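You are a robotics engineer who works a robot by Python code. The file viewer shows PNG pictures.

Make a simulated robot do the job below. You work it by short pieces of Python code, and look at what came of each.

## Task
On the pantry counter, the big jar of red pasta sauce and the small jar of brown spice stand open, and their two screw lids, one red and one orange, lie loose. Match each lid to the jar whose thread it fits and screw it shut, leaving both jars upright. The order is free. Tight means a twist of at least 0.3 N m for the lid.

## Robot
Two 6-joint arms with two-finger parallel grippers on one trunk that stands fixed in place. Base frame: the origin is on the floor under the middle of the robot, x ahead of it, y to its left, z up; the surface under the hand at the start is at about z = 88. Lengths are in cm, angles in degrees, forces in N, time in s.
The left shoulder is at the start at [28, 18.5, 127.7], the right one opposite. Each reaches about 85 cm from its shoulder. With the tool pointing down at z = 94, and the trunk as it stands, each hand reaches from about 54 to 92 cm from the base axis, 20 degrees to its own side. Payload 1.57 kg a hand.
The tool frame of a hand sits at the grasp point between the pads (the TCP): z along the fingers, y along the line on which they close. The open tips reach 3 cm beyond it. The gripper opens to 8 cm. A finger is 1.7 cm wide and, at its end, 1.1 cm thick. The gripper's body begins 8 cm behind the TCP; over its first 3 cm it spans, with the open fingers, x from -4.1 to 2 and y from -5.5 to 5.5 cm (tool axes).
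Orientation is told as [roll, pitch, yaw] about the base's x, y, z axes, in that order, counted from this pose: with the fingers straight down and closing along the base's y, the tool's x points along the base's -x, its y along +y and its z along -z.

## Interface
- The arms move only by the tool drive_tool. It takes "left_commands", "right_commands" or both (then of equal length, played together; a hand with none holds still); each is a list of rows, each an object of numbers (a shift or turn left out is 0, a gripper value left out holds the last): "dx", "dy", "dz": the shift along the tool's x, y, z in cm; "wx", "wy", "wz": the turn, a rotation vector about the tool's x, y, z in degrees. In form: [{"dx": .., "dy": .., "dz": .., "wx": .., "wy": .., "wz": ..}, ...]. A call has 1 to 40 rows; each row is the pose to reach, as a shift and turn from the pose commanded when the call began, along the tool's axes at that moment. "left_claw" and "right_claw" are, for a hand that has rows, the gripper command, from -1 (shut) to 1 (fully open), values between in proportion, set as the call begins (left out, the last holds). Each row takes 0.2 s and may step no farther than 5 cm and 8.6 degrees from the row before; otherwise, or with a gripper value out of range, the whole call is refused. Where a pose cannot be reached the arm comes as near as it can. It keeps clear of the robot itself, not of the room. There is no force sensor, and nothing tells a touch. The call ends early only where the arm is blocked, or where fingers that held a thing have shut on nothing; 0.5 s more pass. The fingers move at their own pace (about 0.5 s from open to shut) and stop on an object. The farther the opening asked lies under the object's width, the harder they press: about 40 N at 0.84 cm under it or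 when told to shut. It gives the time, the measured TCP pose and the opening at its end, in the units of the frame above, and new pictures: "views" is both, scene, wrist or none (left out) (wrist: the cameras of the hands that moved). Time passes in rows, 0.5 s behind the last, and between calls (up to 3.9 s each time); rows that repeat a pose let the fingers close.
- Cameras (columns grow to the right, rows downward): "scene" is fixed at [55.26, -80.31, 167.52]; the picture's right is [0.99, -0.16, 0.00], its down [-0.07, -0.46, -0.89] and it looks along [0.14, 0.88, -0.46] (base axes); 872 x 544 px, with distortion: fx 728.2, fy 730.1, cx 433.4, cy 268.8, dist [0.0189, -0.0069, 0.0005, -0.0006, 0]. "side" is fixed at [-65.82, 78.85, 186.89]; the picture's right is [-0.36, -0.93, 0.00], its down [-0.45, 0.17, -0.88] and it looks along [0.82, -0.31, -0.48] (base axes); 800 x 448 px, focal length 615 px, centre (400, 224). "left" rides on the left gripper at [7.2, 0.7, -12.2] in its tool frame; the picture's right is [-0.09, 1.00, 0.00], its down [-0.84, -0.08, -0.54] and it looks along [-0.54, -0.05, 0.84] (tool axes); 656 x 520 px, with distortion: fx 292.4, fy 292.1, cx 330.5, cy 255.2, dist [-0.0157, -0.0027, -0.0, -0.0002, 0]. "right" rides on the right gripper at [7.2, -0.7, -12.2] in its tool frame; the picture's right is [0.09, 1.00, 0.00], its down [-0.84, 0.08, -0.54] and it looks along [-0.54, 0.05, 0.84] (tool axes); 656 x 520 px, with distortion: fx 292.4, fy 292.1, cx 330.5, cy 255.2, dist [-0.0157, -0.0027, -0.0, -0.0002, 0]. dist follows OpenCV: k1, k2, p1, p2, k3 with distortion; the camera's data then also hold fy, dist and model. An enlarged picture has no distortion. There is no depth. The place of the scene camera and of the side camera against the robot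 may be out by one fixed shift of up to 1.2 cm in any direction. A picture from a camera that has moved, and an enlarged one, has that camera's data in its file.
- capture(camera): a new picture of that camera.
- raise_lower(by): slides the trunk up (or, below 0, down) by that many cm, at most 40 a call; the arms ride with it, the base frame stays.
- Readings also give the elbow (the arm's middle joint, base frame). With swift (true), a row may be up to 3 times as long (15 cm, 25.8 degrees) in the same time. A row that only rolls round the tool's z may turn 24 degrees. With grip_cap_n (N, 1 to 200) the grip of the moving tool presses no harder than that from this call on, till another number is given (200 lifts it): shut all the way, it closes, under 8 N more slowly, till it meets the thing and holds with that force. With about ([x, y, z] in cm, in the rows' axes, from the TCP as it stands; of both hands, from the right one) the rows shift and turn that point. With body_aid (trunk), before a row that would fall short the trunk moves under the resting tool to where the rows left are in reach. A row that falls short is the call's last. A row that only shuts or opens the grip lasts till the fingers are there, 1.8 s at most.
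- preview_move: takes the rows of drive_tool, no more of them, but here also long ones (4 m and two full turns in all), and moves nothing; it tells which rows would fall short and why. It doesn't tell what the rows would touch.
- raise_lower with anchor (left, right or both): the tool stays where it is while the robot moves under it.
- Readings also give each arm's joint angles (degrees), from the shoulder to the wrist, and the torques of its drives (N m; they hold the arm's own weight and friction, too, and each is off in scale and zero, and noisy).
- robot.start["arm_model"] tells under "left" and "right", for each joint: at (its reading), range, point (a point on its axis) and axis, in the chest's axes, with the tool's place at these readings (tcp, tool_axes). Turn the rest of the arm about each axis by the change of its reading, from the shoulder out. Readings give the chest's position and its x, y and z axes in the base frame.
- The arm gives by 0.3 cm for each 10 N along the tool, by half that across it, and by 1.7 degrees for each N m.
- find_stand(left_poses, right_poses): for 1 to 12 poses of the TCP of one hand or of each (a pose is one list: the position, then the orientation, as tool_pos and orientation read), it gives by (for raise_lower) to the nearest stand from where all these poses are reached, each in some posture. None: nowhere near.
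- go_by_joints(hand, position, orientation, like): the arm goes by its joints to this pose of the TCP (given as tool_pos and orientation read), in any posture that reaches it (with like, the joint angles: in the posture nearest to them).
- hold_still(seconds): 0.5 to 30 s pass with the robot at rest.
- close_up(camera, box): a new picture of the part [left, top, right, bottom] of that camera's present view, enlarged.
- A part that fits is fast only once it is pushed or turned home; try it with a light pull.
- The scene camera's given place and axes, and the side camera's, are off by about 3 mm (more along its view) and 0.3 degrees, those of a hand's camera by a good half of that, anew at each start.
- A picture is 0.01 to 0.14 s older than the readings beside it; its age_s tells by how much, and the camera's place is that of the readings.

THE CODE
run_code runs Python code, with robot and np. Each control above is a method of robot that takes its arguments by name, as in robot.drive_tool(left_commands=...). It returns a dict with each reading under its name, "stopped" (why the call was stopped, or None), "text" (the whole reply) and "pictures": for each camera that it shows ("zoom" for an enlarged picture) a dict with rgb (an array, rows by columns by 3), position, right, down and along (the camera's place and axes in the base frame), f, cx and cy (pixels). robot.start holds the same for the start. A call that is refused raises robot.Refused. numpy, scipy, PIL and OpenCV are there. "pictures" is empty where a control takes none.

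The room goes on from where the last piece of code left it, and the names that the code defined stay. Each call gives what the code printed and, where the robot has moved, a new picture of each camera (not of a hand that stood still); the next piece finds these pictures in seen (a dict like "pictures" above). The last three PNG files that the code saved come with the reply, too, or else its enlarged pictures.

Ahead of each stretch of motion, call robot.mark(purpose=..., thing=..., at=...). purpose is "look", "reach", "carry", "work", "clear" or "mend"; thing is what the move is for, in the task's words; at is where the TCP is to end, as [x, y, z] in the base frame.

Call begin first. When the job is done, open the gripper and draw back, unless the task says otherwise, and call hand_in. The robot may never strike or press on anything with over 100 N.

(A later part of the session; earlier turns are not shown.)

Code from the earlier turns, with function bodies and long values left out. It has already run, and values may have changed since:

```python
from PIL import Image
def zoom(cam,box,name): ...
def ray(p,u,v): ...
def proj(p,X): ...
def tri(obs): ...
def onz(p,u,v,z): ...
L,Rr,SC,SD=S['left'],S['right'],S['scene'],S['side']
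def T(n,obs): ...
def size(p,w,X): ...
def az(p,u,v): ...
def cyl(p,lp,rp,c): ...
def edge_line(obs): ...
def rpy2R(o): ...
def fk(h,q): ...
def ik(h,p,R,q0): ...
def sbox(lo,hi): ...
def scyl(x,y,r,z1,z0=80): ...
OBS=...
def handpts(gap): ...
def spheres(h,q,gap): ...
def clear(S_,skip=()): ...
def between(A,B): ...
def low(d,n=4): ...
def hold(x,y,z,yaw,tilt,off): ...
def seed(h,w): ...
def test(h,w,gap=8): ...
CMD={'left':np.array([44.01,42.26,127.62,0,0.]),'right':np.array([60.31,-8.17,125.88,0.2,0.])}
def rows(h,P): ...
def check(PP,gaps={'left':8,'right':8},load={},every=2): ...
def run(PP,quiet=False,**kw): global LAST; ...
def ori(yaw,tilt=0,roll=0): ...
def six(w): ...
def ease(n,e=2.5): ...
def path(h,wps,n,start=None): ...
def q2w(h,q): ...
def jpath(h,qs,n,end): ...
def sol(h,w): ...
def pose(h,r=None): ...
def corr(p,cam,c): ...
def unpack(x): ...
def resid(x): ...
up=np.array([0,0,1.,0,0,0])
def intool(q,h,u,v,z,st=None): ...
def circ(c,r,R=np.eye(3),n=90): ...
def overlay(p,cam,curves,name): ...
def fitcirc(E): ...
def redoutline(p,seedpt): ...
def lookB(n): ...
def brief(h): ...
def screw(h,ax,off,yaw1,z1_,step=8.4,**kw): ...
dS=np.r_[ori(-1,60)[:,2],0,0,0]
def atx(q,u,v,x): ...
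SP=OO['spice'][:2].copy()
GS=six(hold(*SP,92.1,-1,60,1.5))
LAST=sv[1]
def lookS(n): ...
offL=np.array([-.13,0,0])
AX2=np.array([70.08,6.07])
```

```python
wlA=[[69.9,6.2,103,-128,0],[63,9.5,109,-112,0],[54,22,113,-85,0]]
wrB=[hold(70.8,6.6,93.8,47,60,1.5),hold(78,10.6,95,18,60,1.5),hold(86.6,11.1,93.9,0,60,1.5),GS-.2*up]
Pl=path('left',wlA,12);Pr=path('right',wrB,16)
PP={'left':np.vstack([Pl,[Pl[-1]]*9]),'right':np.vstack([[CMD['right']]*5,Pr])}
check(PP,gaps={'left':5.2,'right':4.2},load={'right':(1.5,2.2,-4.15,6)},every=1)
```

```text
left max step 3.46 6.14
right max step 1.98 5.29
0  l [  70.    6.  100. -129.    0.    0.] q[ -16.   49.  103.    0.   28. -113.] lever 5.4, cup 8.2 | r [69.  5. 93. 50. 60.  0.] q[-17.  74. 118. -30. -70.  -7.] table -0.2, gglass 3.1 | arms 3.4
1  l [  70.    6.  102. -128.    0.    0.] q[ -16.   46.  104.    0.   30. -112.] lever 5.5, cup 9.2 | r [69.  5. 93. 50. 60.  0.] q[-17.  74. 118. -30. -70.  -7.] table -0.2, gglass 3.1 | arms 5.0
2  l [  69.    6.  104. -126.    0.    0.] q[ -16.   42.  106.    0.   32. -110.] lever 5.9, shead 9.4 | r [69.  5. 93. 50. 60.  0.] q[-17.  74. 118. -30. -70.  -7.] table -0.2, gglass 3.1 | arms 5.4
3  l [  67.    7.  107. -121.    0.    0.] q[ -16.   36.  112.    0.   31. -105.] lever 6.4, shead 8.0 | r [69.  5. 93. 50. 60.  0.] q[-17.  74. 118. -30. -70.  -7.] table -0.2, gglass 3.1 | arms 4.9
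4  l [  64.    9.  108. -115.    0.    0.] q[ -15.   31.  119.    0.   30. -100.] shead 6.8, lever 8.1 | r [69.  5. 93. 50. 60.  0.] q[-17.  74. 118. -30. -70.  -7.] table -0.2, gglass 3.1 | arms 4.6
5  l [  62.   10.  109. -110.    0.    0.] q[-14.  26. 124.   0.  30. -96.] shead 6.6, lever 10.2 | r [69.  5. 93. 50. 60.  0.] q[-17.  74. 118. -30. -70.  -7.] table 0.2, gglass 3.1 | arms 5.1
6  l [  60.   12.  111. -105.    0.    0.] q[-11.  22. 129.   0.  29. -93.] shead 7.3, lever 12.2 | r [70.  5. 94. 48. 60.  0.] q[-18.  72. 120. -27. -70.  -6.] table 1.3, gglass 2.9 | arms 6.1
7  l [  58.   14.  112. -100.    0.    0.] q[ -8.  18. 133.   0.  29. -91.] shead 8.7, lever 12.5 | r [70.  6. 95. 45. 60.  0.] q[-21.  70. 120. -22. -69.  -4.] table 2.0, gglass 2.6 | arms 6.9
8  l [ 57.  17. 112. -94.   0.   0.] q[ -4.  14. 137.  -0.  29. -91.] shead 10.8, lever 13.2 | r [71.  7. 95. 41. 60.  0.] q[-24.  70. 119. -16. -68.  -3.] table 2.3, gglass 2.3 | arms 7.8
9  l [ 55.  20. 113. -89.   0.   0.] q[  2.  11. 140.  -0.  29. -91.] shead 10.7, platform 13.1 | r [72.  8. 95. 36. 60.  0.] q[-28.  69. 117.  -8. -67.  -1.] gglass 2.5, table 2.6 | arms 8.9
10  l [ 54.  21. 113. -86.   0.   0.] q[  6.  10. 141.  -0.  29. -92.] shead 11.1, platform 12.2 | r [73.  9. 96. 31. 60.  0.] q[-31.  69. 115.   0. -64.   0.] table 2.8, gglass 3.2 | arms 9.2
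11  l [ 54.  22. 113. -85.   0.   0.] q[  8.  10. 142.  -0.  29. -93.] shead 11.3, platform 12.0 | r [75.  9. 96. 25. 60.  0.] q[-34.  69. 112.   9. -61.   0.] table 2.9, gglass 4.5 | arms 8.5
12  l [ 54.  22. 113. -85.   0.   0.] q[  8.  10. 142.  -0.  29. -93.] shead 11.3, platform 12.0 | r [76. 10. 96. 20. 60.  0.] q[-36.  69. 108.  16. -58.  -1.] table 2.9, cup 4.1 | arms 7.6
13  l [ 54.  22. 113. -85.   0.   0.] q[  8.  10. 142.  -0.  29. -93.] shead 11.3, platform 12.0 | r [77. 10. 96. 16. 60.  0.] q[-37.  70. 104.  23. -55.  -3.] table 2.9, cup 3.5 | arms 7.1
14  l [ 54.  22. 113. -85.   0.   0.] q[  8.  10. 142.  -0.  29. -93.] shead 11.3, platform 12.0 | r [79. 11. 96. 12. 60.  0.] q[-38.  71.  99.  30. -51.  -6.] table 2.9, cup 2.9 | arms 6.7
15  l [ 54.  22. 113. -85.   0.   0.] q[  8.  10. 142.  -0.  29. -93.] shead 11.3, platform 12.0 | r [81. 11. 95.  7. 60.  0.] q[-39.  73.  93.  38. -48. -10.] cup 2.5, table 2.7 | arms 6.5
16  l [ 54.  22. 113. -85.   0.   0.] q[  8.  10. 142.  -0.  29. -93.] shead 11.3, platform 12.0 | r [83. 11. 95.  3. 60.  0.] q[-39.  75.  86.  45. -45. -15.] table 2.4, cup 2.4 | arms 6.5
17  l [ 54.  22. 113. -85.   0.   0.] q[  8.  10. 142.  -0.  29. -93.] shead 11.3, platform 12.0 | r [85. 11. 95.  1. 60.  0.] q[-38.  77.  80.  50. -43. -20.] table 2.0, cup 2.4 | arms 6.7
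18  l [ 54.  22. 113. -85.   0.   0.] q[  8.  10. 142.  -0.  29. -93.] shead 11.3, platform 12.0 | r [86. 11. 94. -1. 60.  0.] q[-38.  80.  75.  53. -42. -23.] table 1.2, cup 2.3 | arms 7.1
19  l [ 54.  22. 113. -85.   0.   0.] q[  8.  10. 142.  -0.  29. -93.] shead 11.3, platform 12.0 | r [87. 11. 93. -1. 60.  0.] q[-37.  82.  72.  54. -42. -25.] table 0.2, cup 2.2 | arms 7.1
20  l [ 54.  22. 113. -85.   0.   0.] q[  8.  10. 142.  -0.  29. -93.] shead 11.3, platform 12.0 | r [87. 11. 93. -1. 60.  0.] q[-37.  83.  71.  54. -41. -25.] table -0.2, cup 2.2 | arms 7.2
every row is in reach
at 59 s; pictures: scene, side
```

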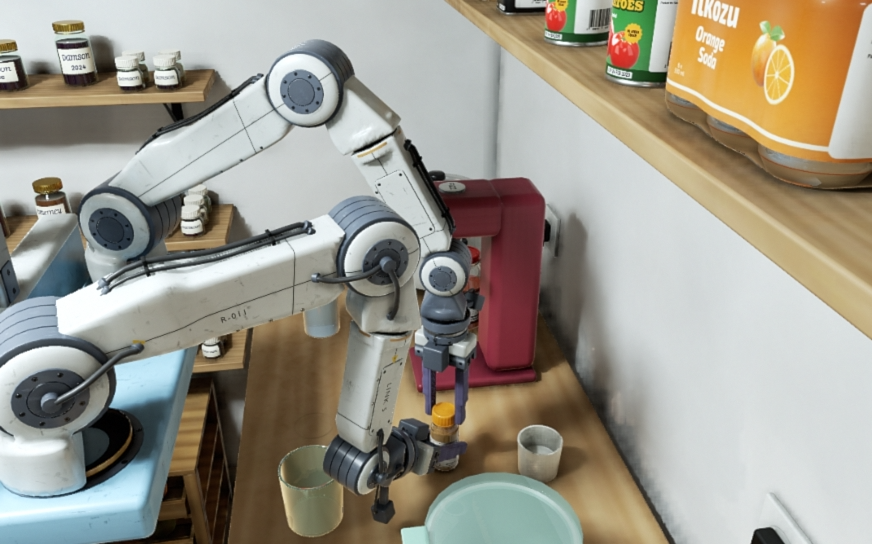

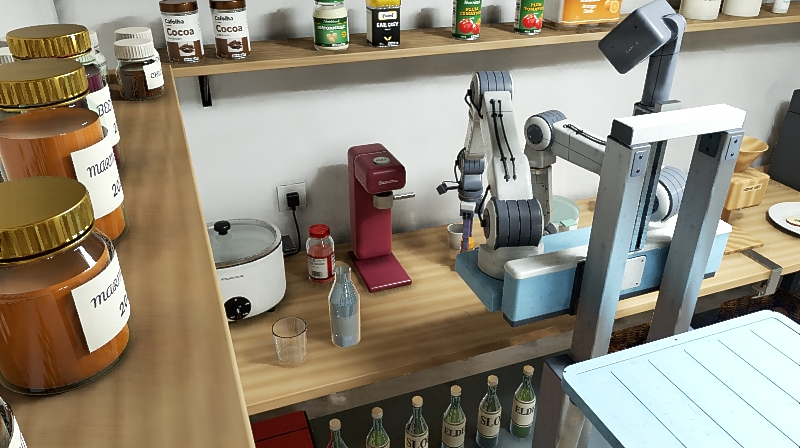

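```python
robot.mark(purpose='clear',thing='orange lid',at=[53.,27.,115.])
run({'left':np.array([CMD['left']])},left_claw=.6,quiet=True);brief('left')
if LAST['left_finger_gap']>5.5:
    run({'left':path('left',[[69.9,6.2,103,-128,0],[63,10,109,-114,0],[53,27,115,-88,0]],13)},left_claw=1)
    if not LAST['stopped']:
        robot.mark(purpose='carry',thing='small spice jar, back to its place',at=[float(x) for x in (GS-.2*up)[:3]])
        run({'right':path('right',wrB,16)})
n1=zoom('right',[200,100,460,400],'n1')
n2=zoom('scene',[440,340,600,490],'n2')
```

```text
cmd [  70.16    6.17   99.49 -129.  ] pos [70.03, 6.17, 99.6] [0.2, 0.2, -129.0] j7 -112.5 tq [-0.06, -16.17, -0.02, -2.52, 0.0, 0.05, -0.05] gap 6.4 | holder [69.1, 5.03, 92.86] [0.1, -60.0, 49.7] [0.56, -11.4, 0.17, 0.53, 0.12, -0.02, 0.03]
left cmd [ 53.  27. 115. -88.   0.   0.] pos [52.79, 27.06, 114.97] [0.1, 0.0, -88.4] gap 8.02 
   q [19.2, 6.3, 0.0, 140.4, 0.1, 33.2, -107.6] tq [0.02, -7.05, -0.03, -3.25, -0.13, 0.09, 0.05]
right cmd [69.16  5.   92.65 50.   60.    0.  ] pos [69.11, 5.02, 92.86] [0.0, -60.0, 49.8] gap 4.21 
   q [-16.8, 74.0, 0.0, 118.2, -30.1, -70.5, -7.0] tq [0.14, -11.21, 0.19, 0.7, 0.2, -0.07, 0.05]
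t 62.5 chest [27.94, 0.06, 127.61]
left cmd [ 53.  27. 115. -88.   0.   0.] pos [52.8, 27.06, 114.98] [0.1, 0.0, -88.4] gap 8.02 
   q [19.1, 6.3, 0.0, 140.4, 0.0, 33.1, -107.4] tq [0.08, -6.42, -0.15, -3.0, -0.01, -0.03, -0.02]
right cmd [86.69 11.03 92.65 -1.   60.    0.  ] pos [86.58, 10.91, 92.88] [0.2, -59.9, -1.4] gap 4.21 
   q [-37.3, 82.3, 0.0, 71.1, 54.8, -41.2, -24.9] tq [0.32, -15.18, 0.12, -3.33, -0.07, -0.33, 0.06]
t 66.1 chest [27.94, 0.06, 127.63]
n1 (521, 656, 3) {'position': array([72.3 , 10.63, 92.56]), 'right': array([-0.02,  1.  , -0.08]), 'down': array([-0.05,  0.08,  1.  ]), 'along': array([1.  , 0.03, 0.05]), 'f': 503.1, 'cx': 328.7, 'cy': 269.5, 'age_s': 0.034}
n2 (545, 872, 3) {'position': array([ 55.26, -80.31, 167.52]), 'right': array([ 0.99, -0.16,  0.  ]), 'down': array([-0.07, -0.46, -0.89]), 'along': array([ 0.14,  0.88, -0.46]), 'f': 2659.0, 'cx': 120.0, 'cy': -259.1, 'age_s': 0.099}
at 66 s; pictures: scene, right, left, side, n1.png, n2.png
```

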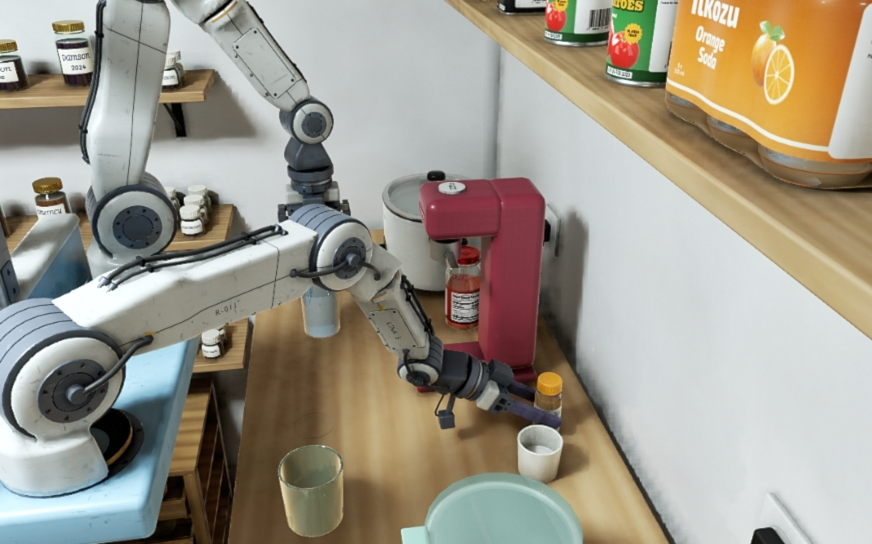

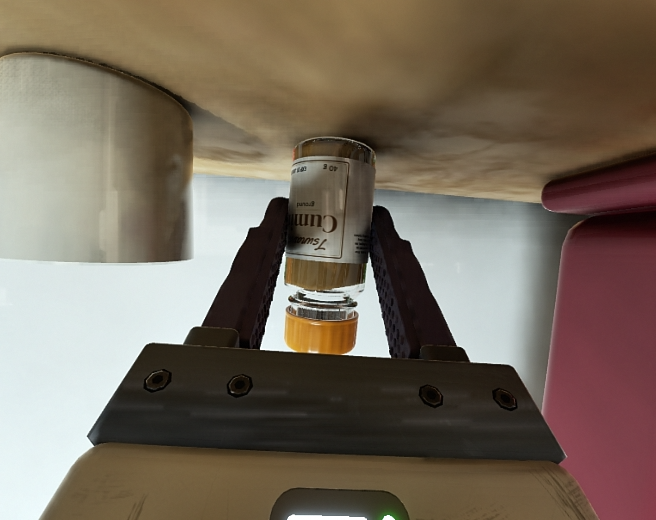

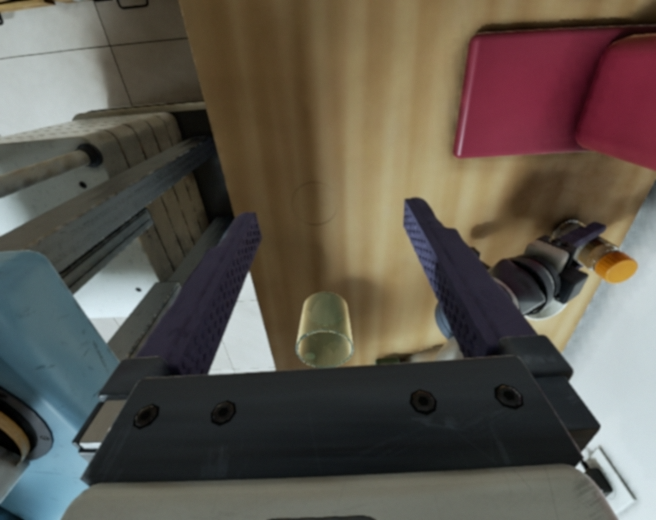

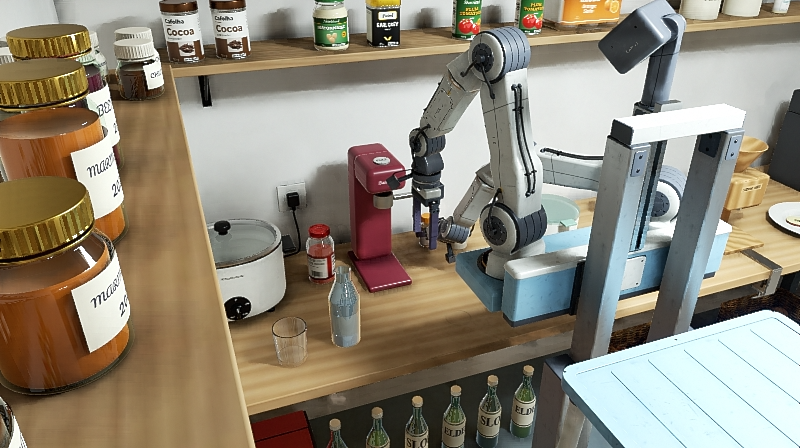

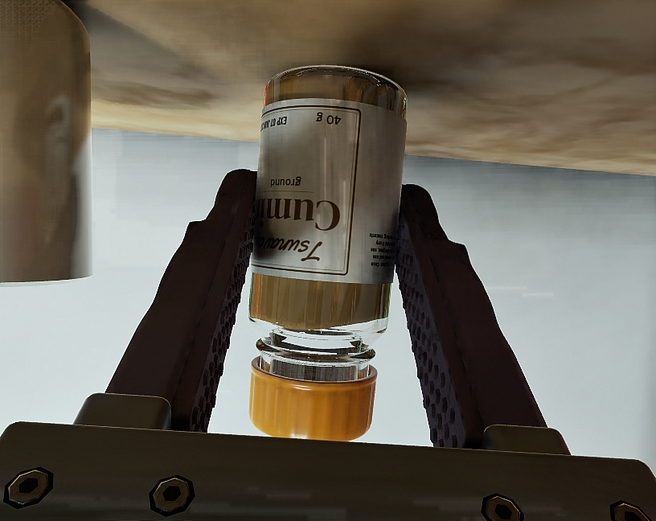

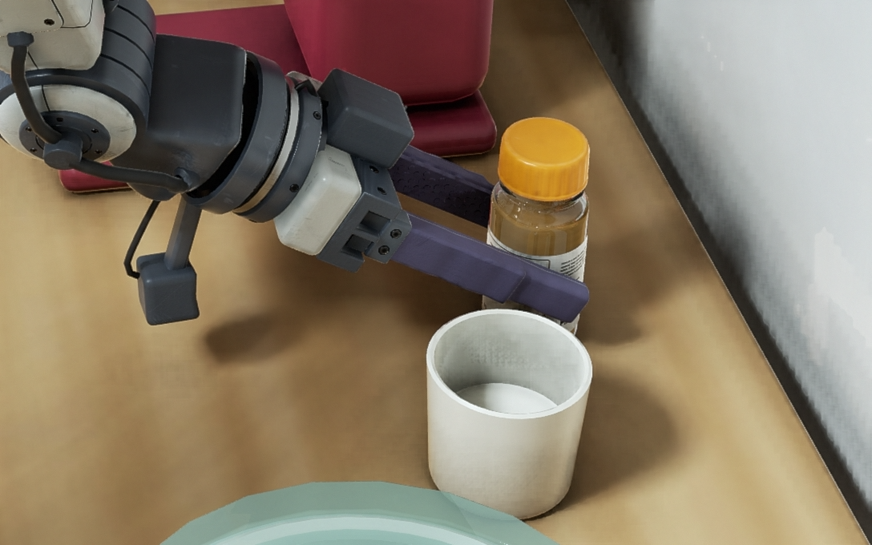

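```python
OBS['spice']=scyl(*SP,2.2,98.2)
endR=six([73,7,104,10,55])
Pr=path('right',[GS-3.5*dS,GS-7*dS,endR],10)
check({'right':Pr},gaps={'left':8,'right':6.2},every=1)
robot.mark(purpose='clear',thing='small spice jar',at=[73.,7.,104.])
run({'right':np.array([CMD['right']])},right_claw=.55,quiet=True);print(LAST['right_finger_gap'])
if LAST['right_finger_gap']>5.7:
    run({'right':Pr[:5]},quiet=True)
    run({'right':Pr[5:]},right_claw=1)
o1=zoom('scene',[490,350,610,490],'o1')
o2=zoom('side',[270,215,400,300],'o2')
now=robot.capture(camera='scene')['pictures']['scene']['rgb'];nows=robot.capture(camera='side')['pictures']['side']['rgb']
a=((now.astype(int)+SC['rgb'])//2).astype(np.uint8)[160:,220:680];b=((nows.astype(int)+SD['rgb'])//2).astype(np.uint8)[64:,190:600]
Image.fromarray(np.hstack([a,b])).save('o3.png')
```

```text
right max step 2.61 3.64
0  r [86. 11. 93. -1. 60.  0.] q[-38.  82.  72.  54. -42. -24.] spice 0.9, cup 1.2 | arms 12.1
1  r [85. 11. 94. -1. 60.  0.] q[-39.  79.  77.  53. -43. -22.] spice 0.9, cup 1.3 | arms 11.6
2  r [83. 11. 95. -1. 60.  0.] q[-40.  76.  83.  53. -46. -19.] cup 1.4, spice 1.8 | arms 11.0
3  r [81. 11. 96. -1. 60.  0.] q[-42.  73.  89.  53. -48. -17.] cup 1.8, spice 3.4 | arms 10.2
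4  r [79. 11. 98. -1. 60.  0.] q[-43.  69.  95.  52. -49. -14.] cup 2.9, spice 4.9 | arms 9.7
5  r [77. 10. 99.  1. 59.  0.] q[-44.  65. 102.  49. -50. -11.] cup 4.3, spice 6.4 | arms 10.3
6  r [ 76.   9. 101.   4.  58.   0.] q[-43.  60. 109.  45. -50.  -9.] cup 5.9, lever 7.7 | arms 10.9
7  r [ 74.   8. 103.   7.  56.   0.] q[-42.  56. 116.  38. -50.  -6.] gglass 7.0, cup 7.7 | arms 12.2
8  r [ 73.   7. 104.   9.  55.   0.] q[-40.  52. 120.  34. -49.  -5.] gglass 6.9, cup 8.8 | arms 13.0
9  r [ 73.   7. 104.  10.  55.   0.] q[-40.  51. 122.  33. -49.  -5.] gglass 6.9, cup 9.2 | arms 13.2
every row is in reach
6.16
left cmd [ 53.  27. 115. -88.   0.   0.] pos [52.82, 27.07, 114.95] [0.1, 0.0, -88.4] gap 8.02 
   q [19.1, 6.3, 0.0, 140.4, 0.0, 33.1, -107.4] tq [-0.02, -7.48, -0.11, -3.0, -0.07, 0.04, 0.02]
right cmd [ 73.   7. 104.  10.  55.   0.] pos [73.16, 6.92, 104.17] [-0.4, -55.1, 10.3] gap 7.99 
   q [-39.7, 51.3, 0.0, 121.8, 32.7, -49.2, -4.8] tq [0.41, -13.33, 0.15, -1.54, -0.09, -0.67, 0.08]
t 69.7 chest [27.96, 0.07, 127.61]
o1 (545, 872, 3) {'position': array([ 55.26, -80.31, 167.52]), 'right': array([ 0.99, -0.16,  0.  ]), 'down': array([-0.07, -0.46, -0.89]), 'along': array([ 0.14,  0.88, -0.46]), 'f': 2851.1, 'cx': -20.1, 'cy': -316.8, 'age_s': 0.084}
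o2 (448, 800, 3) {'position': array([-65.82,  78.85, 186.89]), 'right': array([-0.36, -0.93,  0.  ]), 'down': array([-0.45,  0.17, -0.88]), 'along': array([ 0.82, -0.31, -0.48]), 'f': 3243.7, 'cx': 742.6, 'cy': 47.4, 'age_s': 0.102}
at 70 s; pictures: scene, right, side, o1.png, o2.png, o3.png
```

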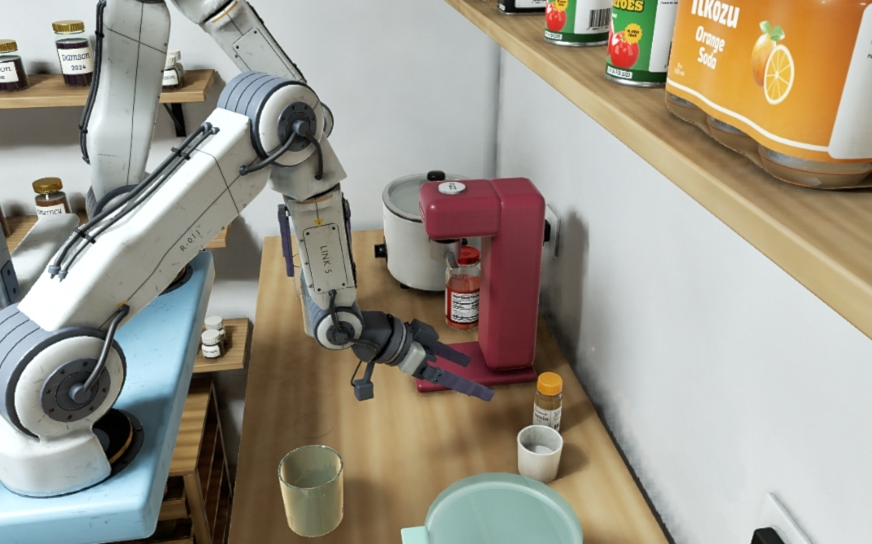

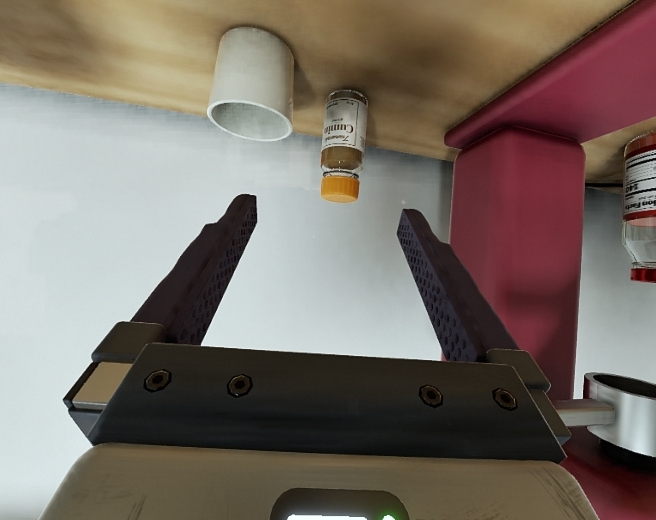

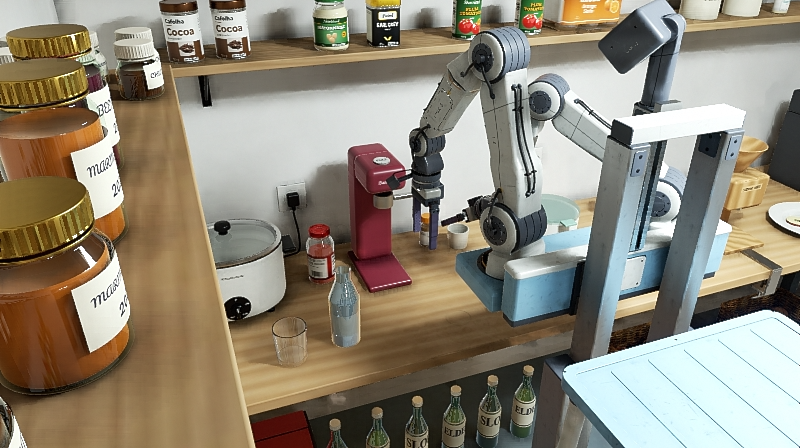

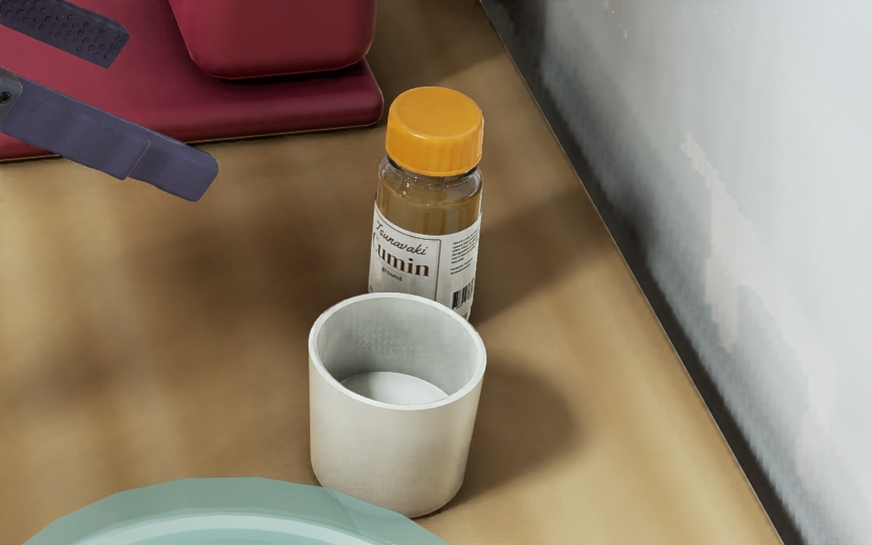

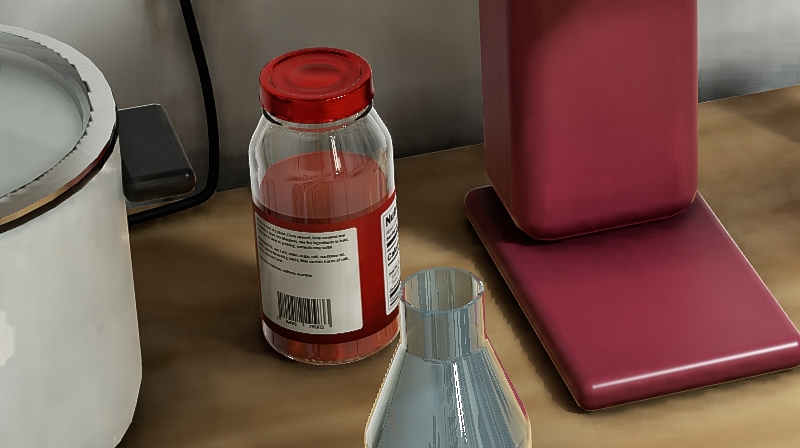

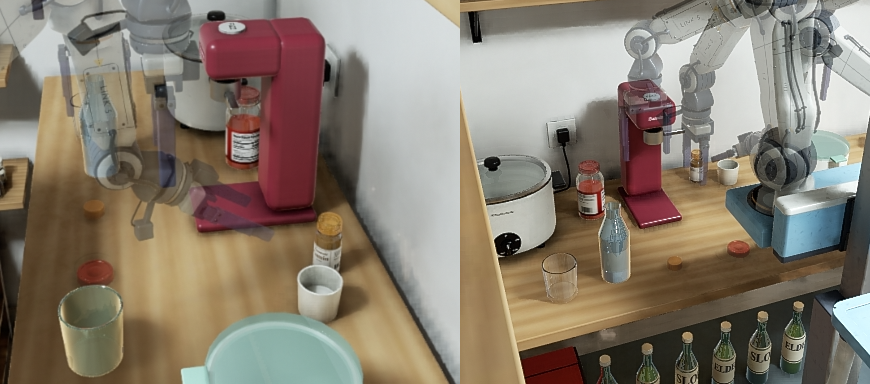

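Request:
hand_in()

```text
Handed in.
```

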